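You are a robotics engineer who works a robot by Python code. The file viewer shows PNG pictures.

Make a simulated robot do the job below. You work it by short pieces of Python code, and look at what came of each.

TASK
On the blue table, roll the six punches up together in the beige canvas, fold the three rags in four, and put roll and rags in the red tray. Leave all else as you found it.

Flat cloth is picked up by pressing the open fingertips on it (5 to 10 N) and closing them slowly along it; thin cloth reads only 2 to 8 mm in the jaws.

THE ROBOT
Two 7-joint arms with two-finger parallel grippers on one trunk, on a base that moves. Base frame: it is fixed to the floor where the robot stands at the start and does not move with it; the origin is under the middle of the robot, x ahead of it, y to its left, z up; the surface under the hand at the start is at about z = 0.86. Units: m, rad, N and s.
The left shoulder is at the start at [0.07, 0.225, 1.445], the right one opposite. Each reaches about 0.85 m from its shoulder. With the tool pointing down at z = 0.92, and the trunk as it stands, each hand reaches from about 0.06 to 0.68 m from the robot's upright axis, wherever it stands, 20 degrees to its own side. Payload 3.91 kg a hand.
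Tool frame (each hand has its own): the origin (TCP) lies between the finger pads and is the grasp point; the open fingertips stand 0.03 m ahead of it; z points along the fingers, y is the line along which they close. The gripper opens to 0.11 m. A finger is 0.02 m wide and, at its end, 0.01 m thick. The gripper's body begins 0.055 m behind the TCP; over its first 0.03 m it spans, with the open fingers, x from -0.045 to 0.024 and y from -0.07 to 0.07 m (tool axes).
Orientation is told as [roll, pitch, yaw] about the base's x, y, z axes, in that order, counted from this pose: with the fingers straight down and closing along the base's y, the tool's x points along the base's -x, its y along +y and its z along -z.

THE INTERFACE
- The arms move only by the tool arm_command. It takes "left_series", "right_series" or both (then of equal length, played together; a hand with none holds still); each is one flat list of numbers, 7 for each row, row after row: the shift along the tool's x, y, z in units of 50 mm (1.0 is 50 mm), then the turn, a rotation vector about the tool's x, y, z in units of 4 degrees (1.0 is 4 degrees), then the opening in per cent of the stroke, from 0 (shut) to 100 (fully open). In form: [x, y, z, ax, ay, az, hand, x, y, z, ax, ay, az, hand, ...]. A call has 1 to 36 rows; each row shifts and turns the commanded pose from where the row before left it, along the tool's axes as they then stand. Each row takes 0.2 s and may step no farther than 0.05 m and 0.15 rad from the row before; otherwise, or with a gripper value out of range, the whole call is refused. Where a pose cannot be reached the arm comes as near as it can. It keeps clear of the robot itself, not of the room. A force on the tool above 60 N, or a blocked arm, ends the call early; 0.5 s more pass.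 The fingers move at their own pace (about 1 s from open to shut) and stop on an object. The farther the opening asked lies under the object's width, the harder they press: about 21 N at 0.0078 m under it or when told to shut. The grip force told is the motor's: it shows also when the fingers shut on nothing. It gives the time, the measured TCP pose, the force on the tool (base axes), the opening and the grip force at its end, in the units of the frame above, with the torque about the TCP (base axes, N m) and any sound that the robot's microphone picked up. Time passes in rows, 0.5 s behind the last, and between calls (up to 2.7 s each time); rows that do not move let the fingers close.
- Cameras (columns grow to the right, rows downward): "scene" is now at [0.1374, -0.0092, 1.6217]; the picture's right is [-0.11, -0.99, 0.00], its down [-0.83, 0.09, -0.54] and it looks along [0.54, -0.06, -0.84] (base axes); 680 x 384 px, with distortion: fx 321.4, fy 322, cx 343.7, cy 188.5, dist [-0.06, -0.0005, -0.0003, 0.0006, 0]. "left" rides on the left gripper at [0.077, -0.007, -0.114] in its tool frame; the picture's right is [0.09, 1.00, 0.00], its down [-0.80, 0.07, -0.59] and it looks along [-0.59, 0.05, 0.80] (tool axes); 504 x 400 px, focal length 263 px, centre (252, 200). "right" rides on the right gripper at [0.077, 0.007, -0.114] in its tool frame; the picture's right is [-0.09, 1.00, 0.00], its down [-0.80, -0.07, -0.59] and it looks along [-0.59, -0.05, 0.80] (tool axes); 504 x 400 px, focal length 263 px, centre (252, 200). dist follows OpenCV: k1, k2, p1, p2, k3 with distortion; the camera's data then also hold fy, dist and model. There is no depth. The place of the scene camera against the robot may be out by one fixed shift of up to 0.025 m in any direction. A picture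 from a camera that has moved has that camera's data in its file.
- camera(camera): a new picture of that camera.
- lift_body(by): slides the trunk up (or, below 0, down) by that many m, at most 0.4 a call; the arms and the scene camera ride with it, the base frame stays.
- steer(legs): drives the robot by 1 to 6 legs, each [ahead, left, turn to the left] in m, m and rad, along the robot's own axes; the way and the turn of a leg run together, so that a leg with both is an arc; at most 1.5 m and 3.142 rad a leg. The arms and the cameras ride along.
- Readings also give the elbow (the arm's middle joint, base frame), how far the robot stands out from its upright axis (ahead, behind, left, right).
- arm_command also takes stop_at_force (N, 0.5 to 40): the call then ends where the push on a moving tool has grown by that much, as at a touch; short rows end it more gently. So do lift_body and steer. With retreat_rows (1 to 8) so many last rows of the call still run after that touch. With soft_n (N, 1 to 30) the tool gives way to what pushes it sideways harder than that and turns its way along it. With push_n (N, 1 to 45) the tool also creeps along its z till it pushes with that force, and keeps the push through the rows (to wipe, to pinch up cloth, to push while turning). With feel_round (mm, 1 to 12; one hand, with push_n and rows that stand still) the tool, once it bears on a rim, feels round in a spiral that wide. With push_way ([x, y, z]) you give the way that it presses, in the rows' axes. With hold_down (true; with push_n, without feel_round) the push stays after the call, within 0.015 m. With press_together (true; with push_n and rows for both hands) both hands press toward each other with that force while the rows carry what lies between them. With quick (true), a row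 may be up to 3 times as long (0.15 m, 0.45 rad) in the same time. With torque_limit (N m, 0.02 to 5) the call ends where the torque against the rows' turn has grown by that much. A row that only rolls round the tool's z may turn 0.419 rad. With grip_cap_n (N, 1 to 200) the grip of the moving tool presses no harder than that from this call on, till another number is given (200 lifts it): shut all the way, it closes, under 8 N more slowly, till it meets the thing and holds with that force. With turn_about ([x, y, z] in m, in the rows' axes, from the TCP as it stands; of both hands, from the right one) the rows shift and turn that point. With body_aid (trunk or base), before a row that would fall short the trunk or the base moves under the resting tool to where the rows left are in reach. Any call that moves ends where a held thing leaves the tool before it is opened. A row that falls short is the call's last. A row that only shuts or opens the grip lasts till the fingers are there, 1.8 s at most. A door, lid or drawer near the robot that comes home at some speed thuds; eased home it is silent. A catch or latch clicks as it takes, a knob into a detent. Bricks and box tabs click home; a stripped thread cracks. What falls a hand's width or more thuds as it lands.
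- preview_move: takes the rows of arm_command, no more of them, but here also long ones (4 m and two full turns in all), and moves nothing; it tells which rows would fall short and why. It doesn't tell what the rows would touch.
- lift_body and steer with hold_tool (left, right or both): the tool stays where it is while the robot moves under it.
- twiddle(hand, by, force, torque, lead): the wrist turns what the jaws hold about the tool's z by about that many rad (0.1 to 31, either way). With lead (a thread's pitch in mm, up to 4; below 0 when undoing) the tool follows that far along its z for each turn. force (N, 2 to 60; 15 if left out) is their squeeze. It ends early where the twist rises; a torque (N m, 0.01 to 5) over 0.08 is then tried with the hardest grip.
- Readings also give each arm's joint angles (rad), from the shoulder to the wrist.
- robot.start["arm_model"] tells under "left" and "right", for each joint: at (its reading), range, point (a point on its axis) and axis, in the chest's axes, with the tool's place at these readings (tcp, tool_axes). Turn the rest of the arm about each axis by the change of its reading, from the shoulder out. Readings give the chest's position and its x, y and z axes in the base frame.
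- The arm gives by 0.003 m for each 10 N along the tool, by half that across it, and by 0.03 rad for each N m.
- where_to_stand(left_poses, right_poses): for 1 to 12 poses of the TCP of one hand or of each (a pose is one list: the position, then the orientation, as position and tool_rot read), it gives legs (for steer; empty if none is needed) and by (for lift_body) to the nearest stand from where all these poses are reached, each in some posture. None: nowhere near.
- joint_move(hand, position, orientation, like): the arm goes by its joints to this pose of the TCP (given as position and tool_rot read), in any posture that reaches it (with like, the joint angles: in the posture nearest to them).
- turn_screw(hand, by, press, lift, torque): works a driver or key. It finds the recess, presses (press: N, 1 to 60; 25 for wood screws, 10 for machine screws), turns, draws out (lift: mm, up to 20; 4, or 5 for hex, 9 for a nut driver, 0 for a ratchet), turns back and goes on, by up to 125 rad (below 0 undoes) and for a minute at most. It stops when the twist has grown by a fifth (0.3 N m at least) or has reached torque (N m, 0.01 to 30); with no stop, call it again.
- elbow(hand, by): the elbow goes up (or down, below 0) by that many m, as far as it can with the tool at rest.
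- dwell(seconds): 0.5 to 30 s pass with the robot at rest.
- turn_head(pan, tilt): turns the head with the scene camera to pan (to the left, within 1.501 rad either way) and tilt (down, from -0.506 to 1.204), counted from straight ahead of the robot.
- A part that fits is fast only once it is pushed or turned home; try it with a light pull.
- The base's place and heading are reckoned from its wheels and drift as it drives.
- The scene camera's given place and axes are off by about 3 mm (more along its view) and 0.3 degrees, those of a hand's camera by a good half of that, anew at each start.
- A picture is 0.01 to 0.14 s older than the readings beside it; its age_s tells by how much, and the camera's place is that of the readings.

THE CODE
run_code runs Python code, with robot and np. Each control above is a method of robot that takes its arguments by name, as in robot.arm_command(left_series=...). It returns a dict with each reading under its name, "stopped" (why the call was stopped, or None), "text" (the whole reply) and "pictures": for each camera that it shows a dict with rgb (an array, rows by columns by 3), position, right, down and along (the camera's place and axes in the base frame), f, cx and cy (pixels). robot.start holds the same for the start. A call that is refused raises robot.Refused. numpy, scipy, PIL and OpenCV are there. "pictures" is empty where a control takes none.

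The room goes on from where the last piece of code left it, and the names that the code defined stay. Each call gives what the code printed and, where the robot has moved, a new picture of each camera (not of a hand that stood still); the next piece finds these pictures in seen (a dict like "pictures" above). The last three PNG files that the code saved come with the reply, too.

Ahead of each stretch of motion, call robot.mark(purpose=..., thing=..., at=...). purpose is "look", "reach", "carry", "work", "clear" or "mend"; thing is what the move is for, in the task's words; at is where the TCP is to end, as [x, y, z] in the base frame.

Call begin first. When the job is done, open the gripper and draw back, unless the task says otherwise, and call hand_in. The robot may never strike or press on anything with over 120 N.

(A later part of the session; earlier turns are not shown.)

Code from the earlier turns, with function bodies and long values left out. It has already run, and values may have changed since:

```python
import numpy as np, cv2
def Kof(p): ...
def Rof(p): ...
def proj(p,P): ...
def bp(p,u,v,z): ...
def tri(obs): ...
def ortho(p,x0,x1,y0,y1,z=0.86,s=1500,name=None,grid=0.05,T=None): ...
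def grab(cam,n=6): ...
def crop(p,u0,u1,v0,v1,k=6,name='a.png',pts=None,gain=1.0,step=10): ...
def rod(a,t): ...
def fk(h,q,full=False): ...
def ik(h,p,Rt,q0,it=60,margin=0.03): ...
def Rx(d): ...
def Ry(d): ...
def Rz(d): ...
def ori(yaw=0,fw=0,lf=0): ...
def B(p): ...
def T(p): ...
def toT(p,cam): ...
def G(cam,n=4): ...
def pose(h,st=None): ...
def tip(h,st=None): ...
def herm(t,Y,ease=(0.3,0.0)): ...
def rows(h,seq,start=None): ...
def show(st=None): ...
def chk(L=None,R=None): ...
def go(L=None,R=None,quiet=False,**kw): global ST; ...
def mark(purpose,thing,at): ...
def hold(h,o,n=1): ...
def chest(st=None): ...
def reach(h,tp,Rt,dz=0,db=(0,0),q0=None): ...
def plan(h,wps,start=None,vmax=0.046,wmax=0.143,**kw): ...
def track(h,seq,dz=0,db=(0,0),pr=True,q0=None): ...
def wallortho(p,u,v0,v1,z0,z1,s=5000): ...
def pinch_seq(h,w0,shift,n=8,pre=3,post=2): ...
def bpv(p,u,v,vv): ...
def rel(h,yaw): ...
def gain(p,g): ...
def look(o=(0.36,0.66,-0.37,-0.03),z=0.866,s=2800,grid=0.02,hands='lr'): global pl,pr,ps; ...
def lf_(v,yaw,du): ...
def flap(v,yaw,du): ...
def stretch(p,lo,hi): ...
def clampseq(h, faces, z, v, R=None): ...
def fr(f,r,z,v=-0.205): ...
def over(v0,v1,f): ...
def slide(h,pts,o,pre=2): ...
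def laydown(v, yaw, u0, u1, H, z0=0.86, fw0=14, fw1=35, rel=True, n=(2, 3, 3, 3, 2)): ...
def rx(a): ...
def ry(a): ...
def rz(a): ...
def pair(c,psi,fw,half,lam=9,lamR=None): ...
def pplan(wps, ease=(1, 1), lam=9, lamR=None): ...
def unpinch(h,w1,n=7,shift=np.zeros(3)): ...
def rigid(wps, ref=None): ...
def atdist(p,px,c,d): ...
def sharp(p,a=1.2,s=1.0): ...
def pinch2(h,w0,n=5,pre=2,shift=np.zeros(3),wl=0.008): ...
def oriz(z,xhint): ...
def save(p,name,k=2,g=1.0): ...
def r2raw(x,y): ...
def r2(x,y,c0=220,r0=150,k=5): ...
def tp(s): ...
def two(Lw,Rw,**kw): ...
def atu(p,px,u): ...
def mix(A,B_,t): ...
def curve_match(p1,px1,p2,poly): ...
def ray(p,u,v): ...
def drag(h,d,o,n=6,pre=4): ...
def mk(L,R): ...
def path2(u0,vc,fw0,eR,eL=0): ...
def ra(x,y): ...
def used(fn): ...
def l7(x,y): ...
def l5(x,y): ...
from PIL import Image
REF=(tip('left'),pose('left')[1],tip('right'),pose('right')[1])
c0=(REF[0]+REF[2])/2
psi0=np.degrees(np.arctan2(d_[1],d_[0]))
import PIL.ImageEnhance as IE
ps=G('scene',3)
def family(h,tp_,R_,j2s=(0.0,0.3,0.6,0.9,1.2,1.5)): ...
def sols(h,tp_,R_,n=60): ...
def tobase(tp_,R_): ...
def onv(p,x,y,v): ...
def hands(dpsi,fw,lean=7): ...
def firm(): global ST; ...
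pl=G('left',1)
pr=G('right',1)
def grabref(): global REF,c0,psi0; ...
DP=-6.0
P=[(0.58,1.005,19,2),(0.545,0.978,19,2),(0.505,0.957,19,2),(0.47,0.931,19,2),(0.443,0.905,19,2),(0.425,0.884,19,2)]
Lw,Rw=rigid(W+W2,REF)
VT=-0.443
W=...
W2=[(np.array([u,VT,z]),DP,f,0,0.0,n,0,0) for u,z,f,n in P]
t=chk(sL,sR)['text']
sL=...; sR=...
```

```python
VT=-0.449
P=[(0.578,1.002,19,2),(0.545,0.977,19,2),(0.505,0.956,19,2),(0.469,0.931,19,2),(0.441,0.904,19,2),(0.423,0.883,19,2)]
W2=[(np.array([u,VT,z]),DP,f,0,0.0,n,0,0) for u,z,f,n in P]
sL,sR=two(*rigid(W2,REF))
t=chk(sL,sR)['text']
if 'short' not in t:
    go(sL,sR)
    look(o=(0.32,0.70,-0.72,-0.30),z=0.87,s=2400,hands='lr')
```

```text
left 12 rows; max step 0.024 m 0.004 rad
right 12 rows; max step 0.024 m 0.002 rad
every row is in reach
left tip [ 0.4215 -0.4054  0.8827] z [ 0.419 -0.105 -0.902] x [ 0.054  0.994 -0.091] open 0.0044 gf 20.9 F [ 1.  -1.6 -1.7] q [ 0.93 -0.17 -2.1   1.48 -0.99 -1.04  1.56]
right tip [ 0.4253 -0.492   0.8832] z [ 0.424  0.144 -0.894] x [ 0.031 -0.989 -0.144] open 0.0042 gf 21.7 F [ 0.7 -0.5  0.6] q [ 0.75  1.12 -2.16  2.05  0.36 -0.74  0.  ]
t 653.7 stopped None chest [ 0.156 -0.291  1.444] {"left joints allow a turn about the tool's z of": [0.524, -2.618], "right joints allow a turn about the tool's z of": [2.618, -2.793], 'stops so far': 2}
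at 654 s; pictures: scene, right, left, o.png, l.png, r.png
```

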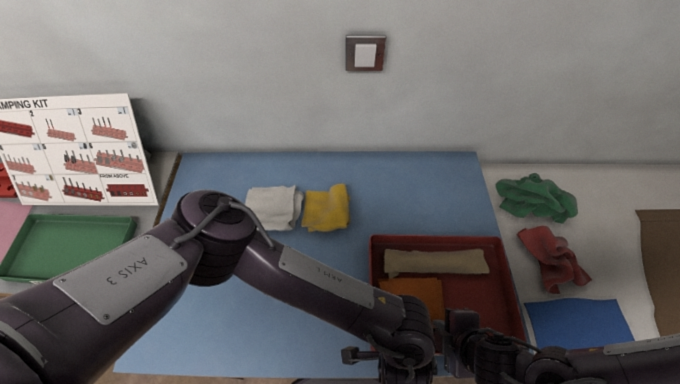

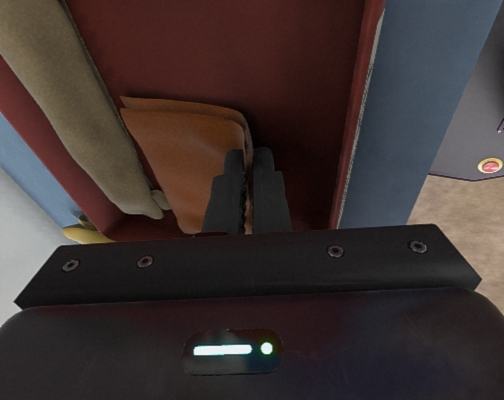

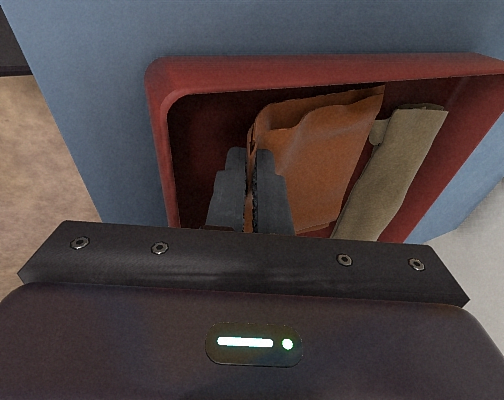

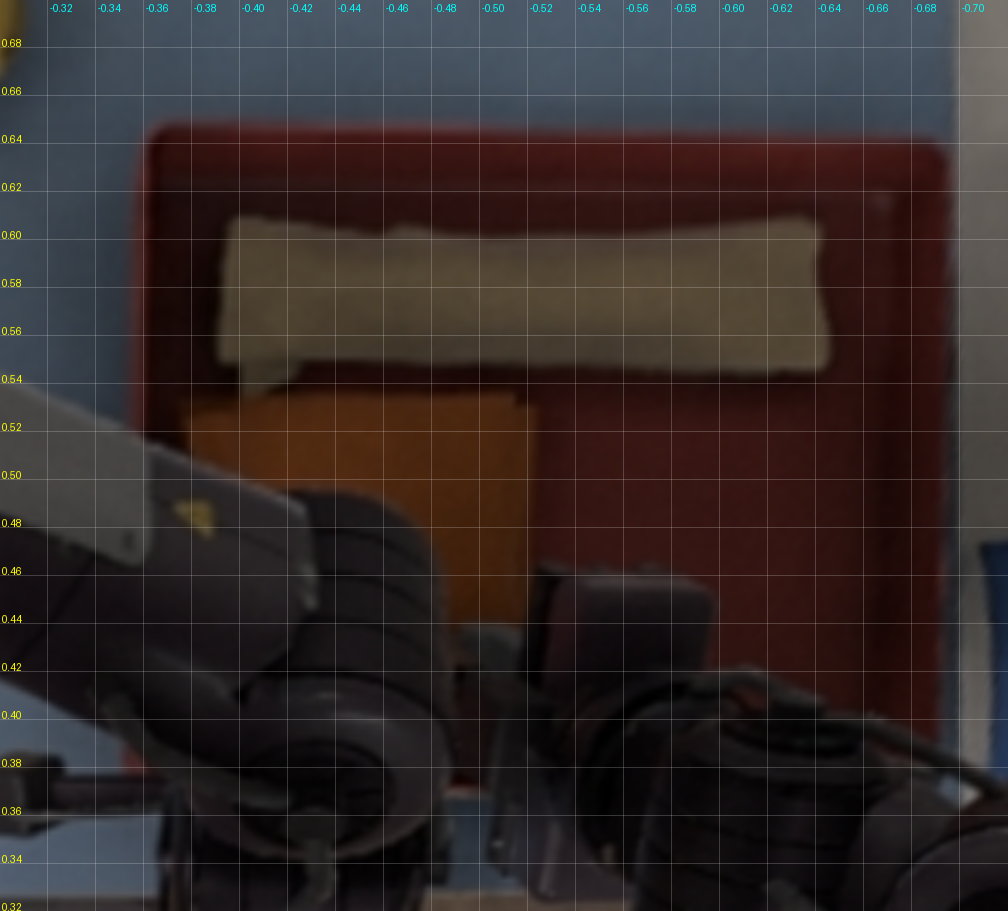

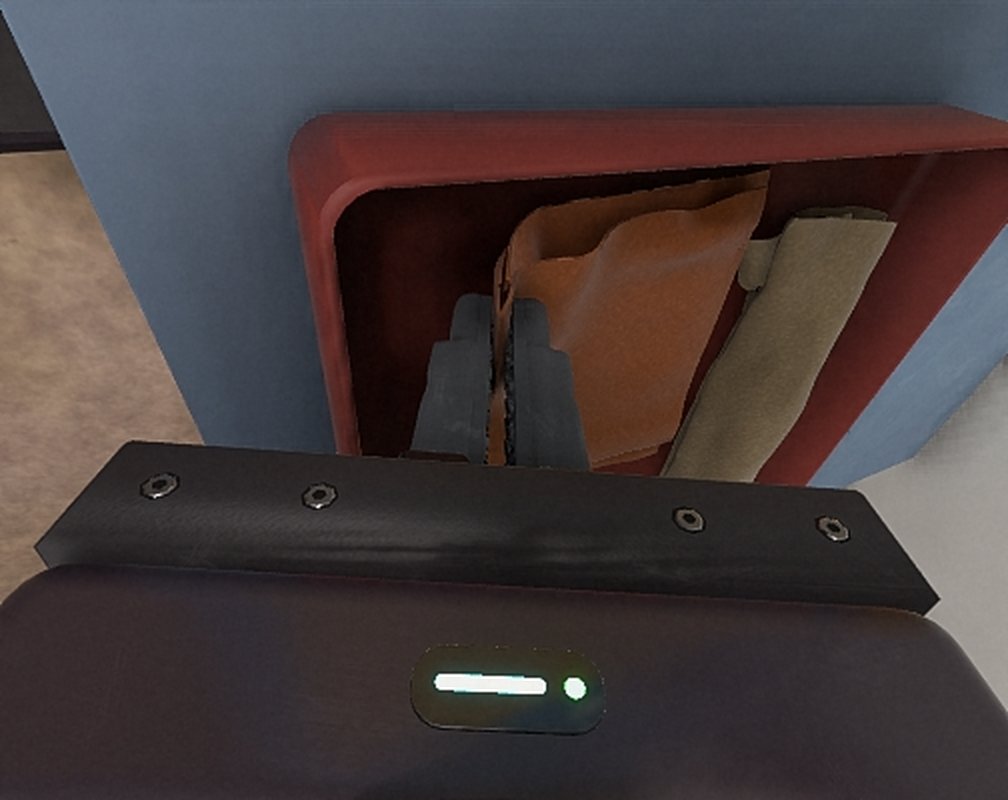

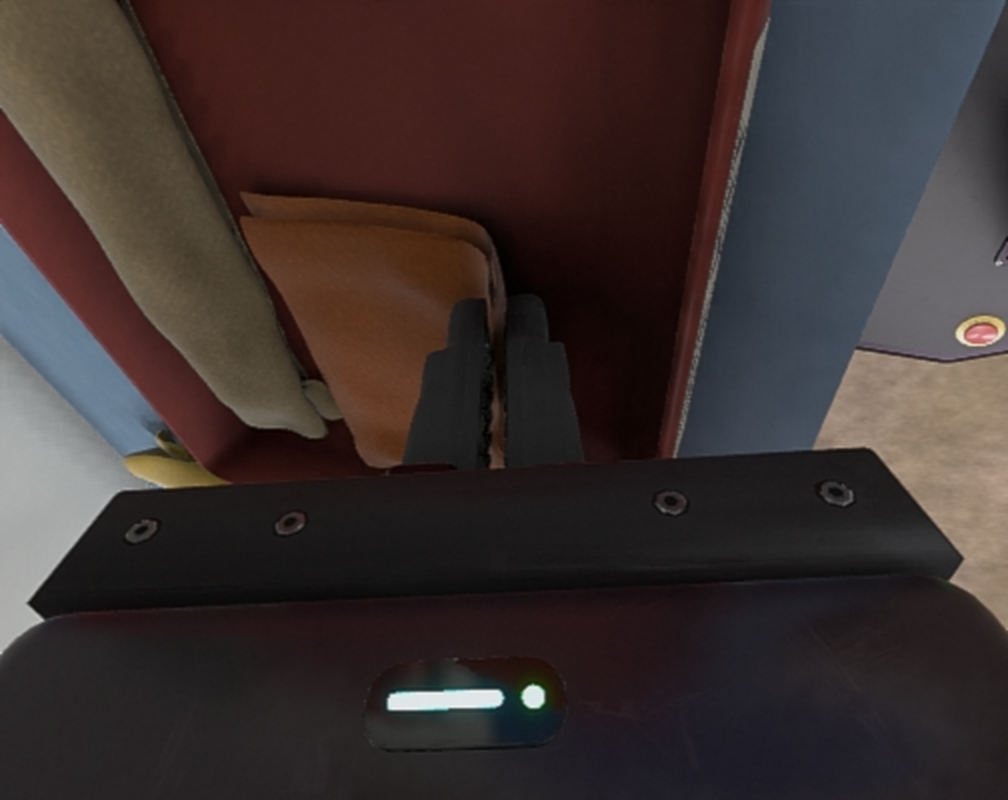

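```python
def release(extraL,extraR):
    tl,Rl=tip('left'),pose('left')[1]; tr_,Rr=tip('right'),pose('right')[1]
    Lw=[(tl,Rl,0.02,2),(tl+np.array([-.009,0,.018]),Rl,0.02,2),(tl+np.array([-.016,0.0,.06]),Rl,0.025,2)]+extraL
    Rw=[(tr_,Rr,0.02,2),(tr_+np.array([-.009,0,.018]),Rr,0.02,2),(tr_+np.array([-.016,0.0,.06]),Rr,0.025,2)]+extraR
    return Lw,Rw
RL,RR=hands(0,6)
gl=np.array([0.678,-0.196,0.925]); gr=np.array([0.678,-0.285,0.925])
RLm,RRm=hands(0,14)
Lw,Rw=release([(np.array([0.50,-0.33,0.965]),RLm,0.035,3),(gl,RL,0.042,6)],[(np.array([0.50,-0.425,0.965]),RRm,0.035,3),(gr,RR,0.042,6)])
sL,sR=two(Lw,Rw)
t=chk(sL,sR)['text']
for h,s in (('left',sL),('right',sR)): print(np.round(np.array(track(h,s,pr=False))[[5,9,-1]],2))
if 'short' not in t:
    mark('clear','orange rag',(0.41,VT,0.97))
    go(sL[:6],sR[:6],quiet=True)
    mark('reach','yellow rag',(0.678,-0.24,0.895))
    Lw=Lw[3:]; Rw=Rw[3:]
    sL,sR=two(Lw,Rw)
    go(sL,sR)
    look(o=(0.32,0.85,-0.72,0.0),z=0.87,s=1500,hands='lr')
```

```text
left 17 rows; max step 0.041 m 0.066 rad
right 17 rows; max step 0.040 m 0.066 rad
every row is in reach
[[ 0.87 -0.13 -1.9   1.62 -1.38 -1.15  1.76  0.08]
 [ 1.07  0.26 -1.75  1.78 -1.18 -0.77  1.41  0.04]
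 [ 1.17  0.42 -1.72  1.23 -0.98 -0.22  0.75  0.01]]
[[ 0.8   1.28 -2.19  2.27  0.37 -0.8  -0.1   0.01]
 [ 1.03  0.92 -1.75  2.1  -0.88 -0.73  0.93  0.19]
 [ 1.12  0.15 -1.64  1.03 -1.05 -0.3   0.79  0.04]]
left tip [ 0.6777 -0.1958  0.9247] z [ 0.11  -0.125 -0.986] x [-0.005  0.992 -0.127] open 0.0417 gf 0.1 F [-0.3  0.4 -2.5] q [ 1.17  0.44 -1.72  1.27 -0.98 -0.24  0.78]
right tip [ 0.6775 -0.2856  0.924 ] z [ 0.103  0.119 -0.988] x [-0.004 -0.993 -0.12 ] open 0.0432 gf 0.0 F [ 0.2 -0.9  0.7] q [ 1.1   0.18 -1.61  1.07 -1.06 -0.34  0.8 ]
t 664.6 stopped None chest [ 0.159 -0.288  1.444] {"left joints allow a turn about the tool's z of": [2.793, -2.618], "right joints allow a turn about the tool's z of": [2.618, -2.967], 'stops so far': 2}
at 665 s; pictures: scene, right, left, o.png, l.png, r.png
```

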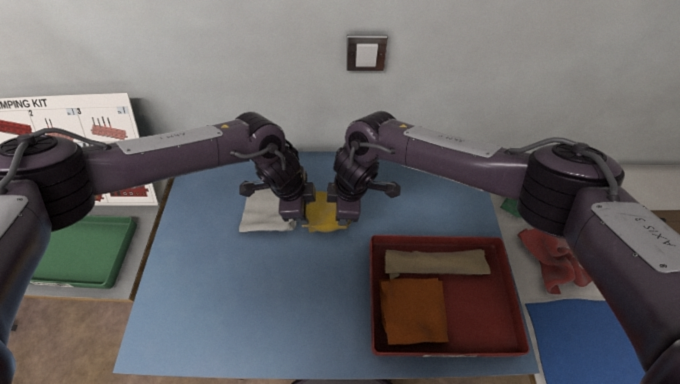

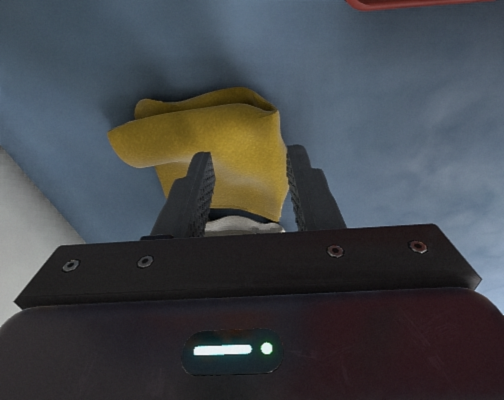

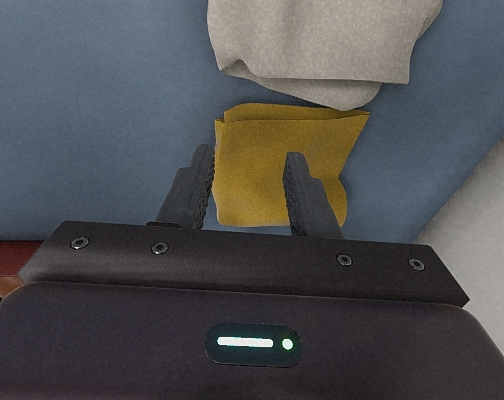

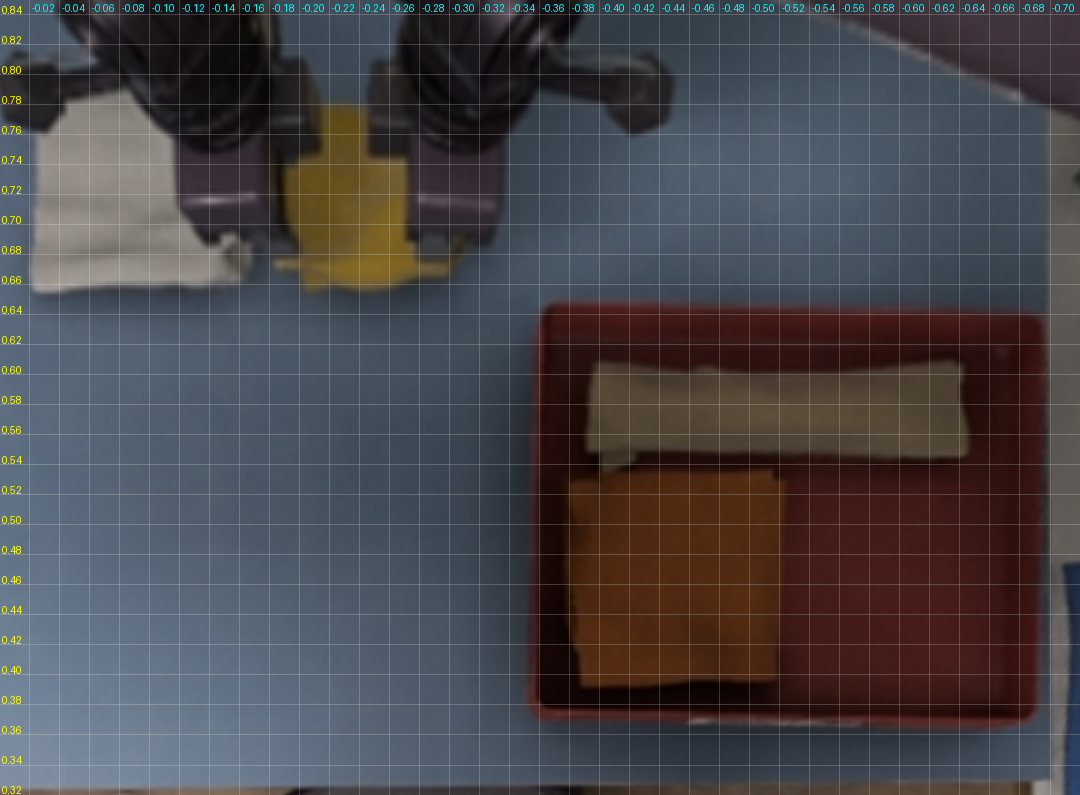

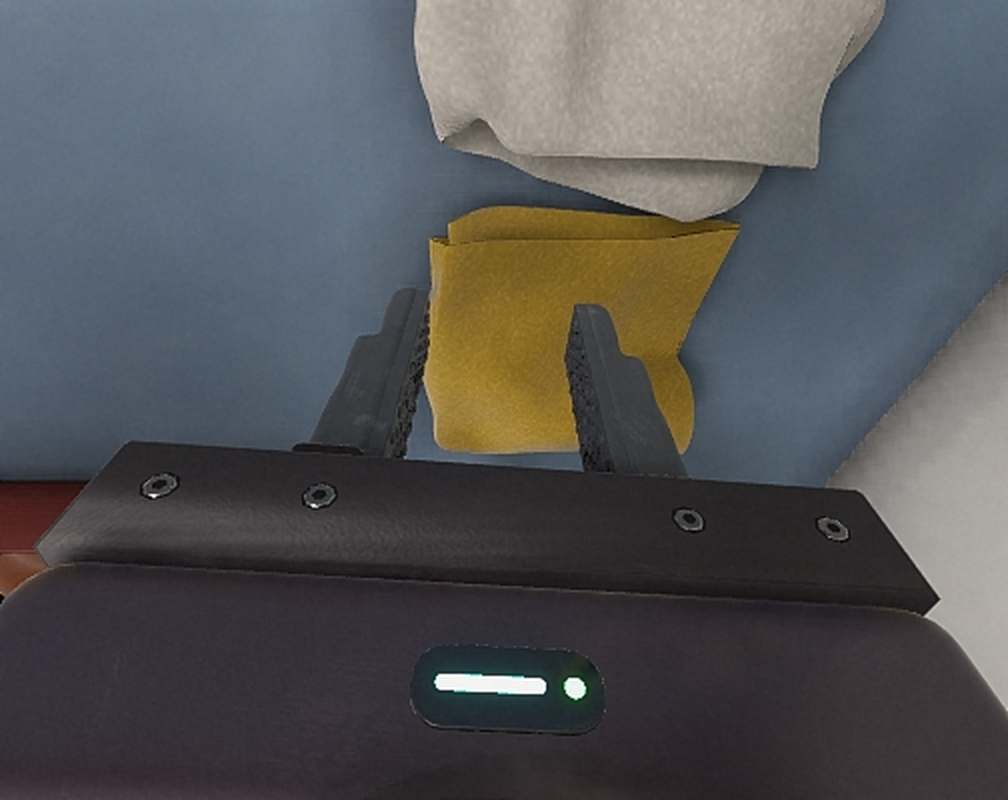

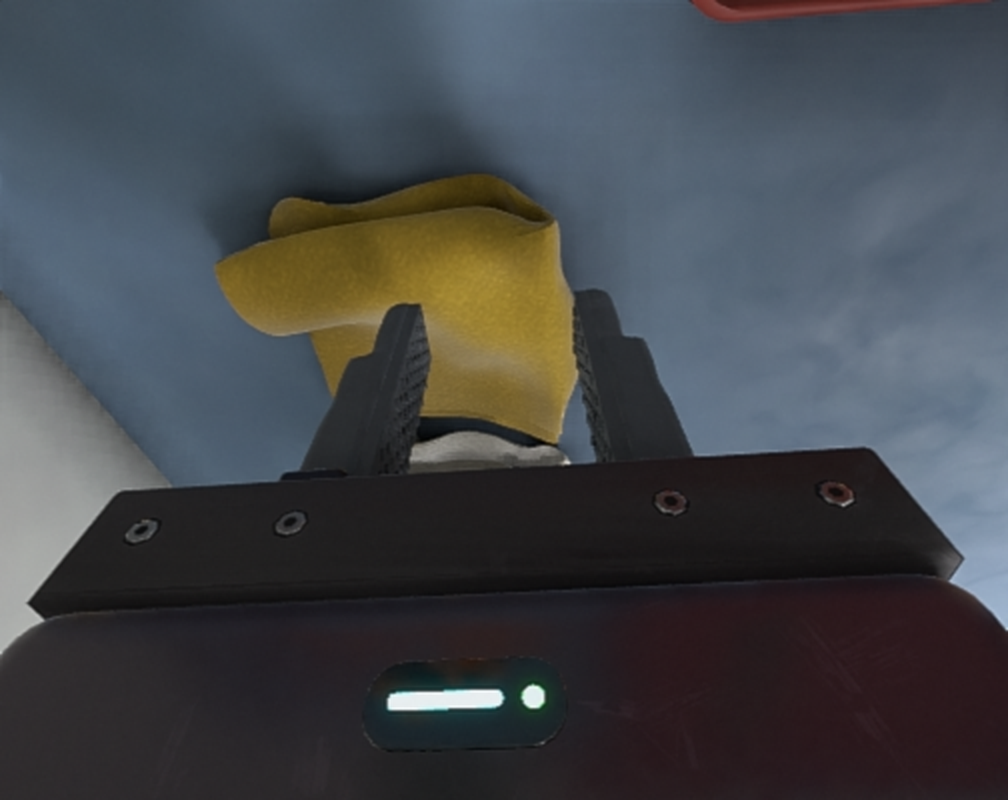

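```python
Image.fromarray(pl['rgb'][90:240,190:385]).resize((1170,900),Image.BICUBIC).save('l.png');IE.Brightness(Image.fromarray(pr['rgb'][75:240,95:310]).resize((1290,990),Image.BICUBIC)).enhance(1.4).save('r.png')
print('FL corner',tri([(pl,215,119.5),(pr,279,221.5)]))
print('FR corner',tri([(pl,218,223),(pr,278,111)]))
print('RR puff',tri([(pl,343,226),(pr,109,133)]))
for p,pts in ((pl,[(430,239),(430,280),(425,370),(449,225),(740,225)]),(pr,[(556,222),(562,270),(577,380),(565,410),(485,175),(285,198)])):
    for x,y in pts: print((x,y),[np.round(bp(p,x/2,y/2,z),3) for z in (0.865,0.878)])
Image.fromarray(ps['rgb'][185:245,285:370]).resize((1020,720),Image.BICUBIC).save('o.png')
```

```text
FL corner (array([ 0.6602, -0.1889,  0.8881]), [array([7.5, 0.7]), array([ 5.3, -0. ])])
FR corner (array([ 0.6607, -0.2988,  0.886 ]), [array([1.7, 0.1]), array([ 2.5, -0.2])])
RR puff (array([ 0.7847, -0.2939,  0.8952]), [array([0.4, 0.2]), array([ 0.6, -0.2])])
(430, 239) [array([ 0.655, -0.201,  0.865]), array([ 0.655, -0.194,  0.878])]
(430, 280) [array([ 0.655, -0.219,  0.865]), array([ 0.655, -0.211,  0.878])]
(425, 370) [array([ 0.653, -0.268,  0.865]), array([ 0.654, -0.257,  0.878])]
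(449, 225) [array([ 0.662, -0.194,  0.865]), array([ 0.662, -0.188,  0.878])]
(740, 225) [array([ 0.78 , -0.187,  0.865]), array([ 0.771, -0.182,  0.878])]
(556, 222) [array([ 0.663, -0.289,  0.865]), array([ 0.663, -0.295,  0.878])]
(562, 270) [array([ 0.661, -0.268,  0.865]), array([ 0.661, -0.276,  0.878])]
(577, 380) [array([ 0.656, -0.209,  0.865]), array([ 0.656, -0.22 ,  0.878])]
(565, 410) [array([ 0.662, -0.188,  0.865]), array([ 0.662, -0.201,  0.878])]
(485, 175) [array([ 0.688, -0.308,  0.865]), array([ 0.686, -0.313,  0.878])]
(285, 198) [array([ 0.767, -0.305,  0.865]), array([ 0.759, -0.31 ,  0.878])]
at 665 s; pictures: l.png, r.png, o.png
```

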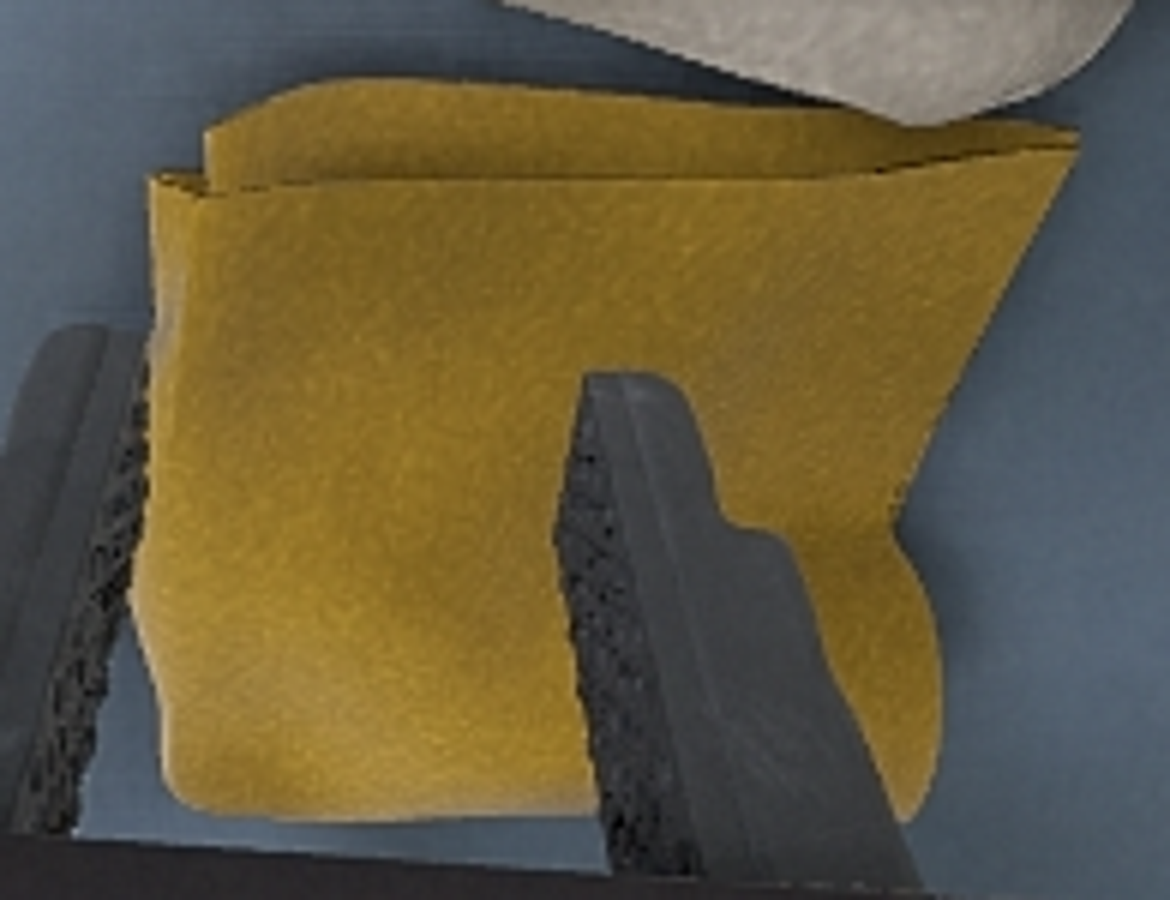

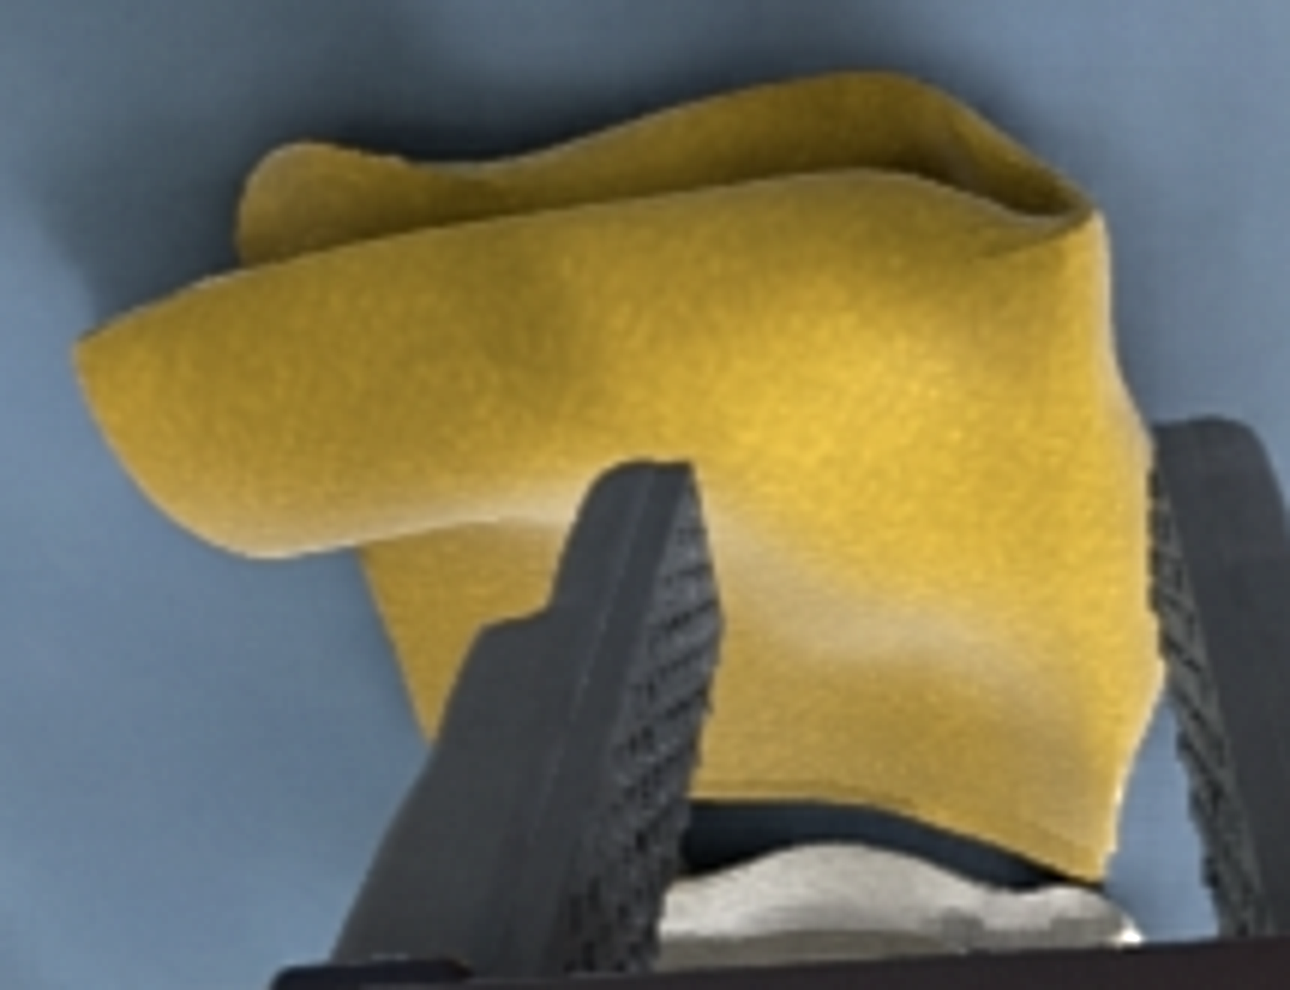

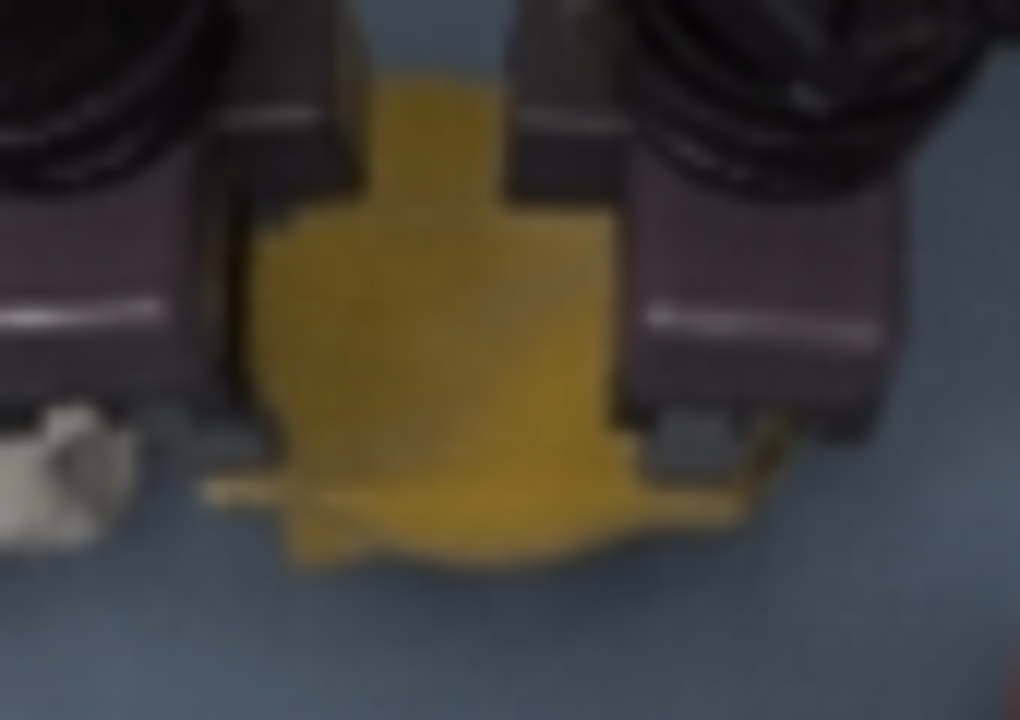

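```python
gl=np.array([0.668,-0.204,0.870]); gr=np.array([0.673,-0.292,0.870])
RL,RR=hands(0,6,7.5)
sL,sR=two([(gl+np.array([0,0,0.028]),RL,0.046,2),(gl,RL,0.046,2)],[(gr+np.array([0,0,0.028]),RR,0.046,2),(gr,RR,0.046,2)])
t=chk(sL,sR)['text']
if 'short' not in t:
    go(sL,sR)
    pl=G('left',1); pr=G('right',1)
    Image.fromarray(pl['rgb'][60:260,150:450]).resize((1200,800),Image.BICUBIC).save('l.png');IE.Brightness(Image.fromarray(pr['rgb'][60:260,50:350]).resize((1200,800),Image.BICUBIC)).enhance(1.5).save('r.png')
```

```text
left 4 rows; max step 0.016 m 0.005 rad
right 4 rows; max step 0.016 m 0.007 rad
every row is in reach
left tip [ 0.6677 -0.2045  0.8709] z [ 0.099 -0.128 -0.987] x [ 0.003  0.992 -0.129] open 0.0458 gf 0.0 F [-0.8 -0.9 -2.5] q [ 1.08  0.36 -1.76  1.13 -0.88 -0.23  0.7 ]
right tip [ 0.6728 -0.2915  0.8705] z [ 0.098  0.135 -0.986] x [ 0.005 -0.991 -0.136] open 0.0461 gf 0.0 F [-0.2 -0.2 -0.2] q [ 1.02  0.15 -1.65  0.93 -0.93 -0.3   0.68]
t 665.9 stopped None chest [ 0.159 -0.288  1.444] {"left joints allow a turn about the tool's z of": [2.793, -2.793], "right joints allow a turn about the tool's z of": [2.618, -2.967], 'stops so far': 2}
at 666 s; pictures: scene, right, left, l.png, r.png
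```

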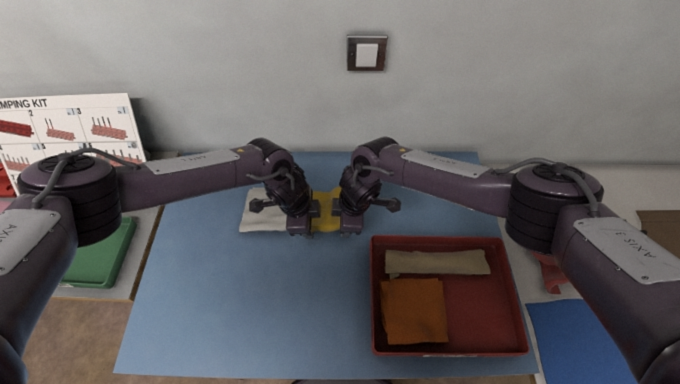

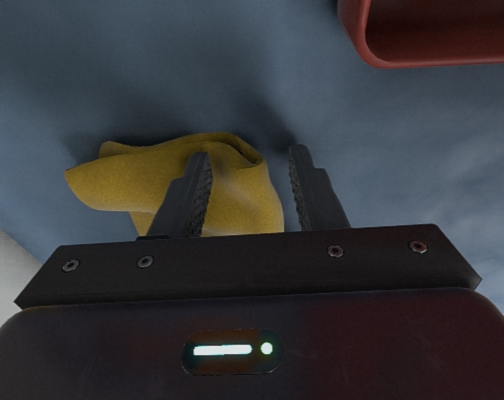

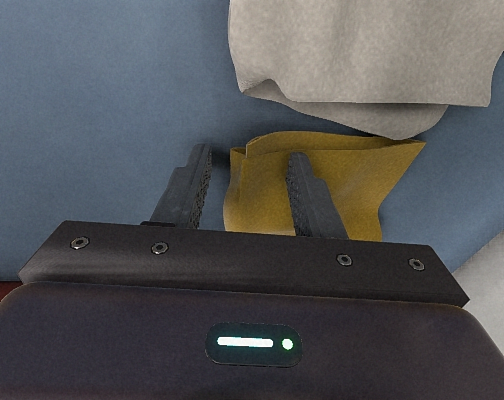

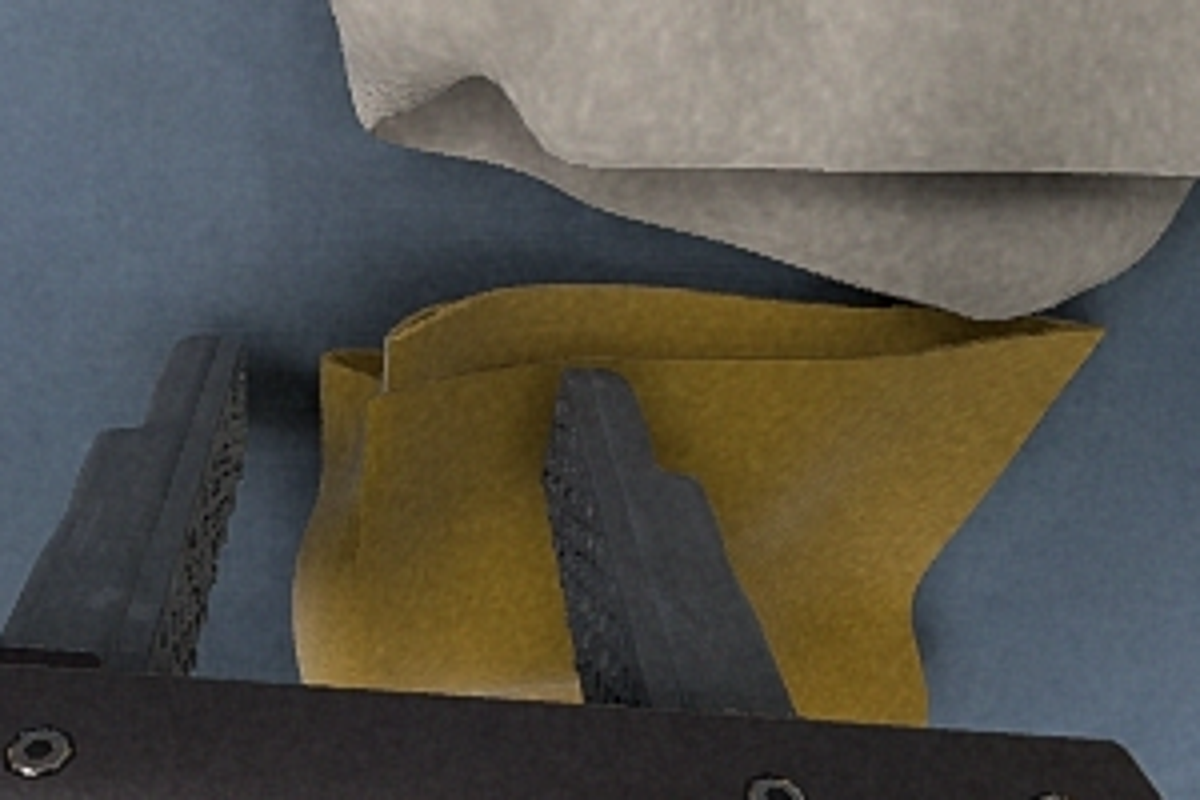

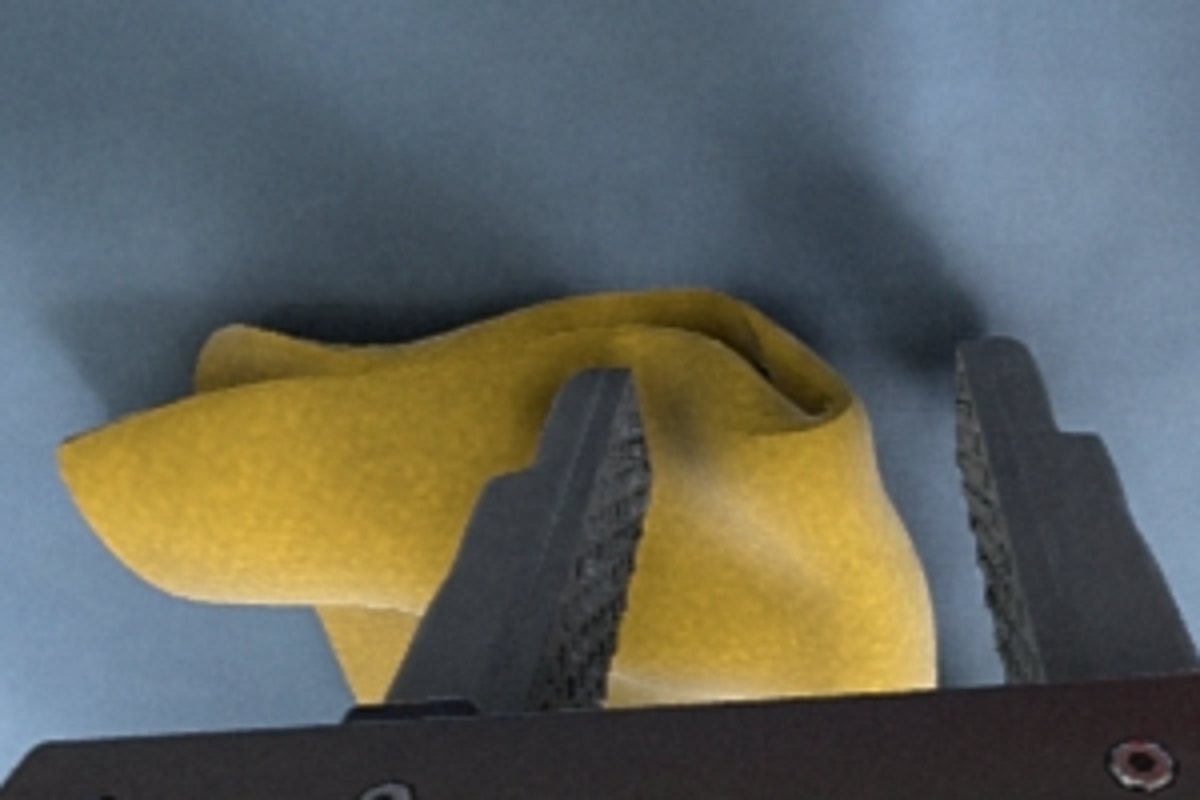

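```python
def clamp(w0,sh,n=7,pre=6):
    S=[]
    for h in ('left','right'):
        s=pinch2(h,w0,n=n,pre=pre,shift=np.array(sh),wl=0.013)
        last=s[-1]
        s=s[:-3]+[(last[0],last[1],0.008),(last[0],last[1],0.004),(last[0],last[1],0.0),(last[0],last[1],0.0)]
        S.append(s)
    go(S[0],S[1],push_n=10)
clamp(0.046,(0.014,0,0),n=8)
pl=G('left',1); pr=G('right',1)
Image.fromarray(pl['rgb'][60:260,150:450]).resize((1200,800),Image.BICUBIC).save('l.png');IE.Brightness(Image.fromarray(pr['rgb'][60:260,50:350]).resize((1200,800),Image.BICUBIC)).enhance(1.5).save('r.png')
```

```text
left tip [ 0.683  -0.2065  0.8654] z [ 0.104 -0.128 -0.986] x [ 0.005  0.992 -0.129] open 0.0082 gf 19.0 F [-3.4 -1.5 11.4] q [ 1.08  0.3  -1.75  1.01 -0.87 -0.19  0.65]
right tip [ 0.6878 -0.2896  0.8633] z [ 0.105  0.133 -0.985] x [ 0.005 -0.991 -0.134] open 0.0116 gf 13.8 F [-1.2 -0.2  8.5] q [ 1.02  0.07 -1.66  0.78 -0.91 -0.25  0.62]
t 671.0 stopped None chest [ 0.155 -0.288  1.444] {'left_mean force': [-2.09, -1.72, 10.82], 'right_mean force': [-1.12, -0.81, 9.92], "left joints allow a turn about the tool's z of": [2.793, -2.618], "right joints allow a turn about the tool's z of": [2.618, -2.967], 'stops so far': 2}
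at 671 s; pictures: scene, right, left, l.png, r.png
```

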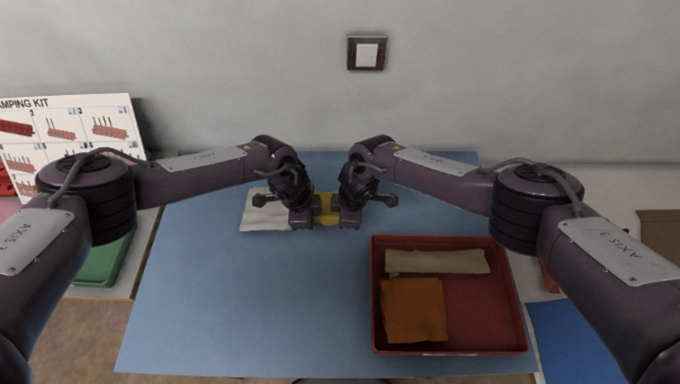

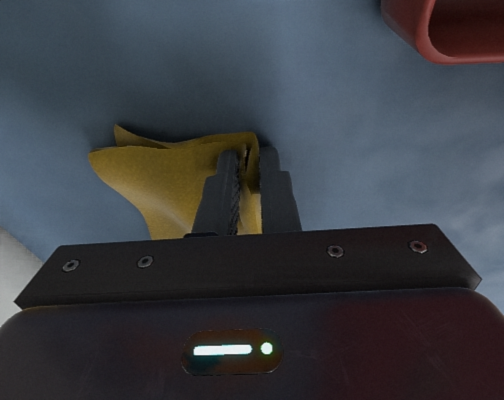

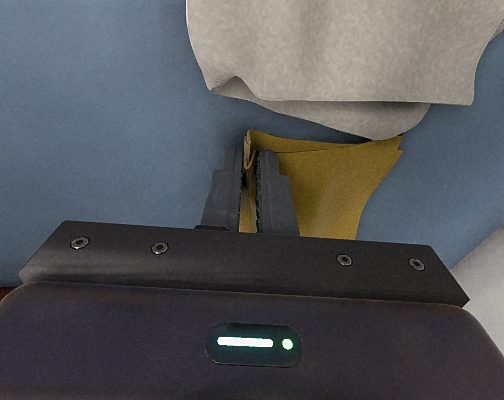

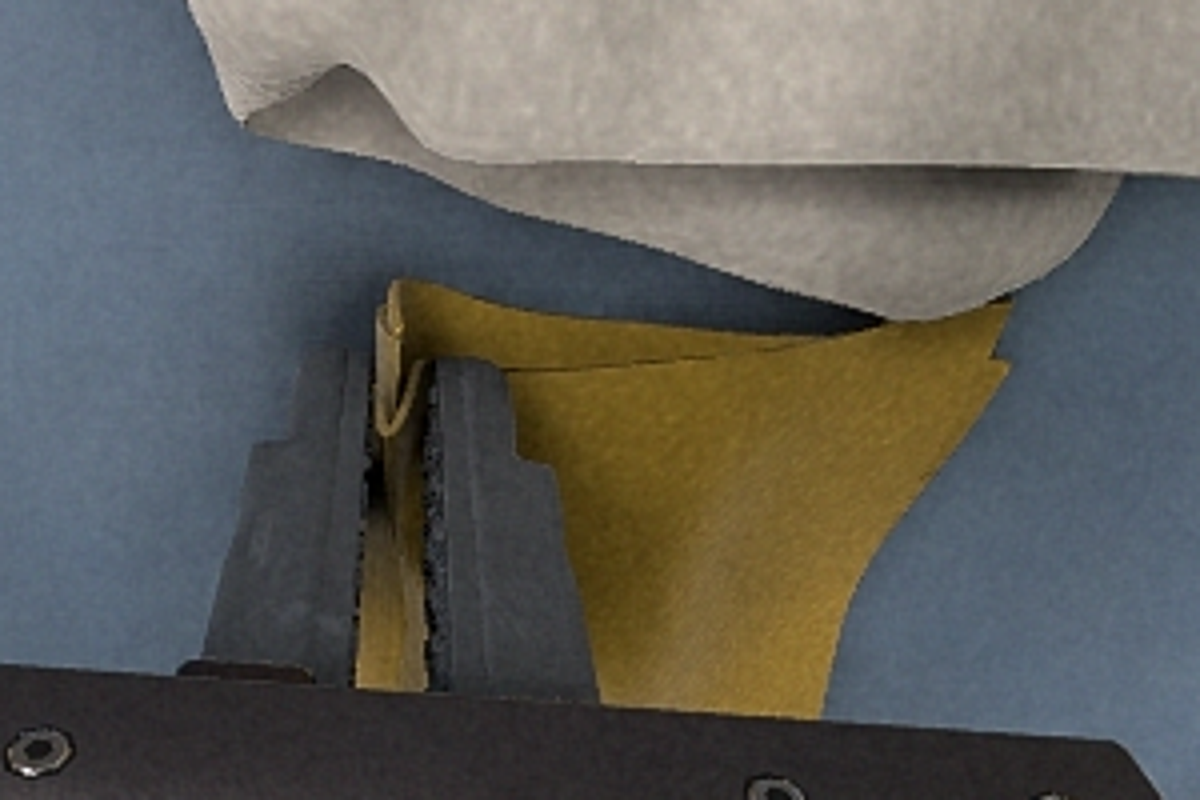

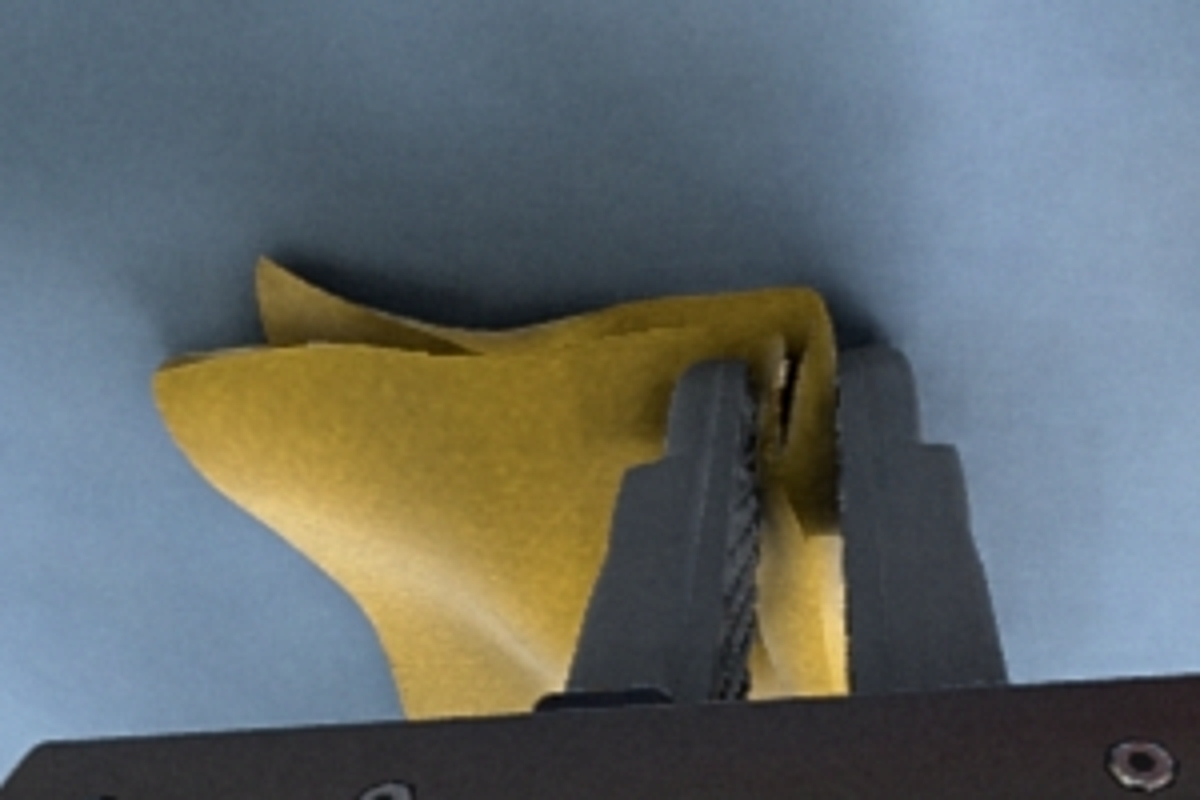

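```python
ST=robot.arm_command(left_series=[0,0,0,0,0,0,3.0]+[0]*14,right_series=[0,0,0,0,0,0,3.0]+[0]*14); show()
pl=G('left',1); pr=G('right',1)
Image.fromarray(pl['rgb'][100:220,180:330]).resize((1050,840),Image.BICUBIC).save('l.png');IE.Brightness(Image.fromarray(pr['rgb'][100:220,170:320]).resize((1050,840),Image.BICUBIC)).enhance(1.5).save('r.png')
```

```text
left tip [ 0.6868 -0.2066  0.8714] z [ 0.111 -0.133 -0.985] x [ 0.007  0.991 -0.133] open 0.0042 gf 21.2 F [ 0.5 -0.2  1.4] q [ 1.08  0.32 -1.75  1.04 -0.87 -0.2   0.66]
right tip [ 0.6895 -0.2884  0.866 ] z [ 0.105  0.134 -0.985] x [ 0.007 -0.991 -0.134] open 0.0038 gf 20.7 F [0.5 0.1 2.4] q [ 1.03  0.08 -1.65  0.8  -0.92 -0.26  0.62]
t 673.6 stopped None chest [ 0.159 -0.288  1.444] {'left_mean force': [0.43, -0.03, 1.49], 'right_mean force': [0.65, 0.27, 2.55], "left joints allow a turn about the tool's z of": [2.793, -2.618], "right joints allow a turn about the tool's z of": [2.618, -2.967], 'stops so far': 2}
at 674 s; pictures: scene, right, left, l.png, r.png
```

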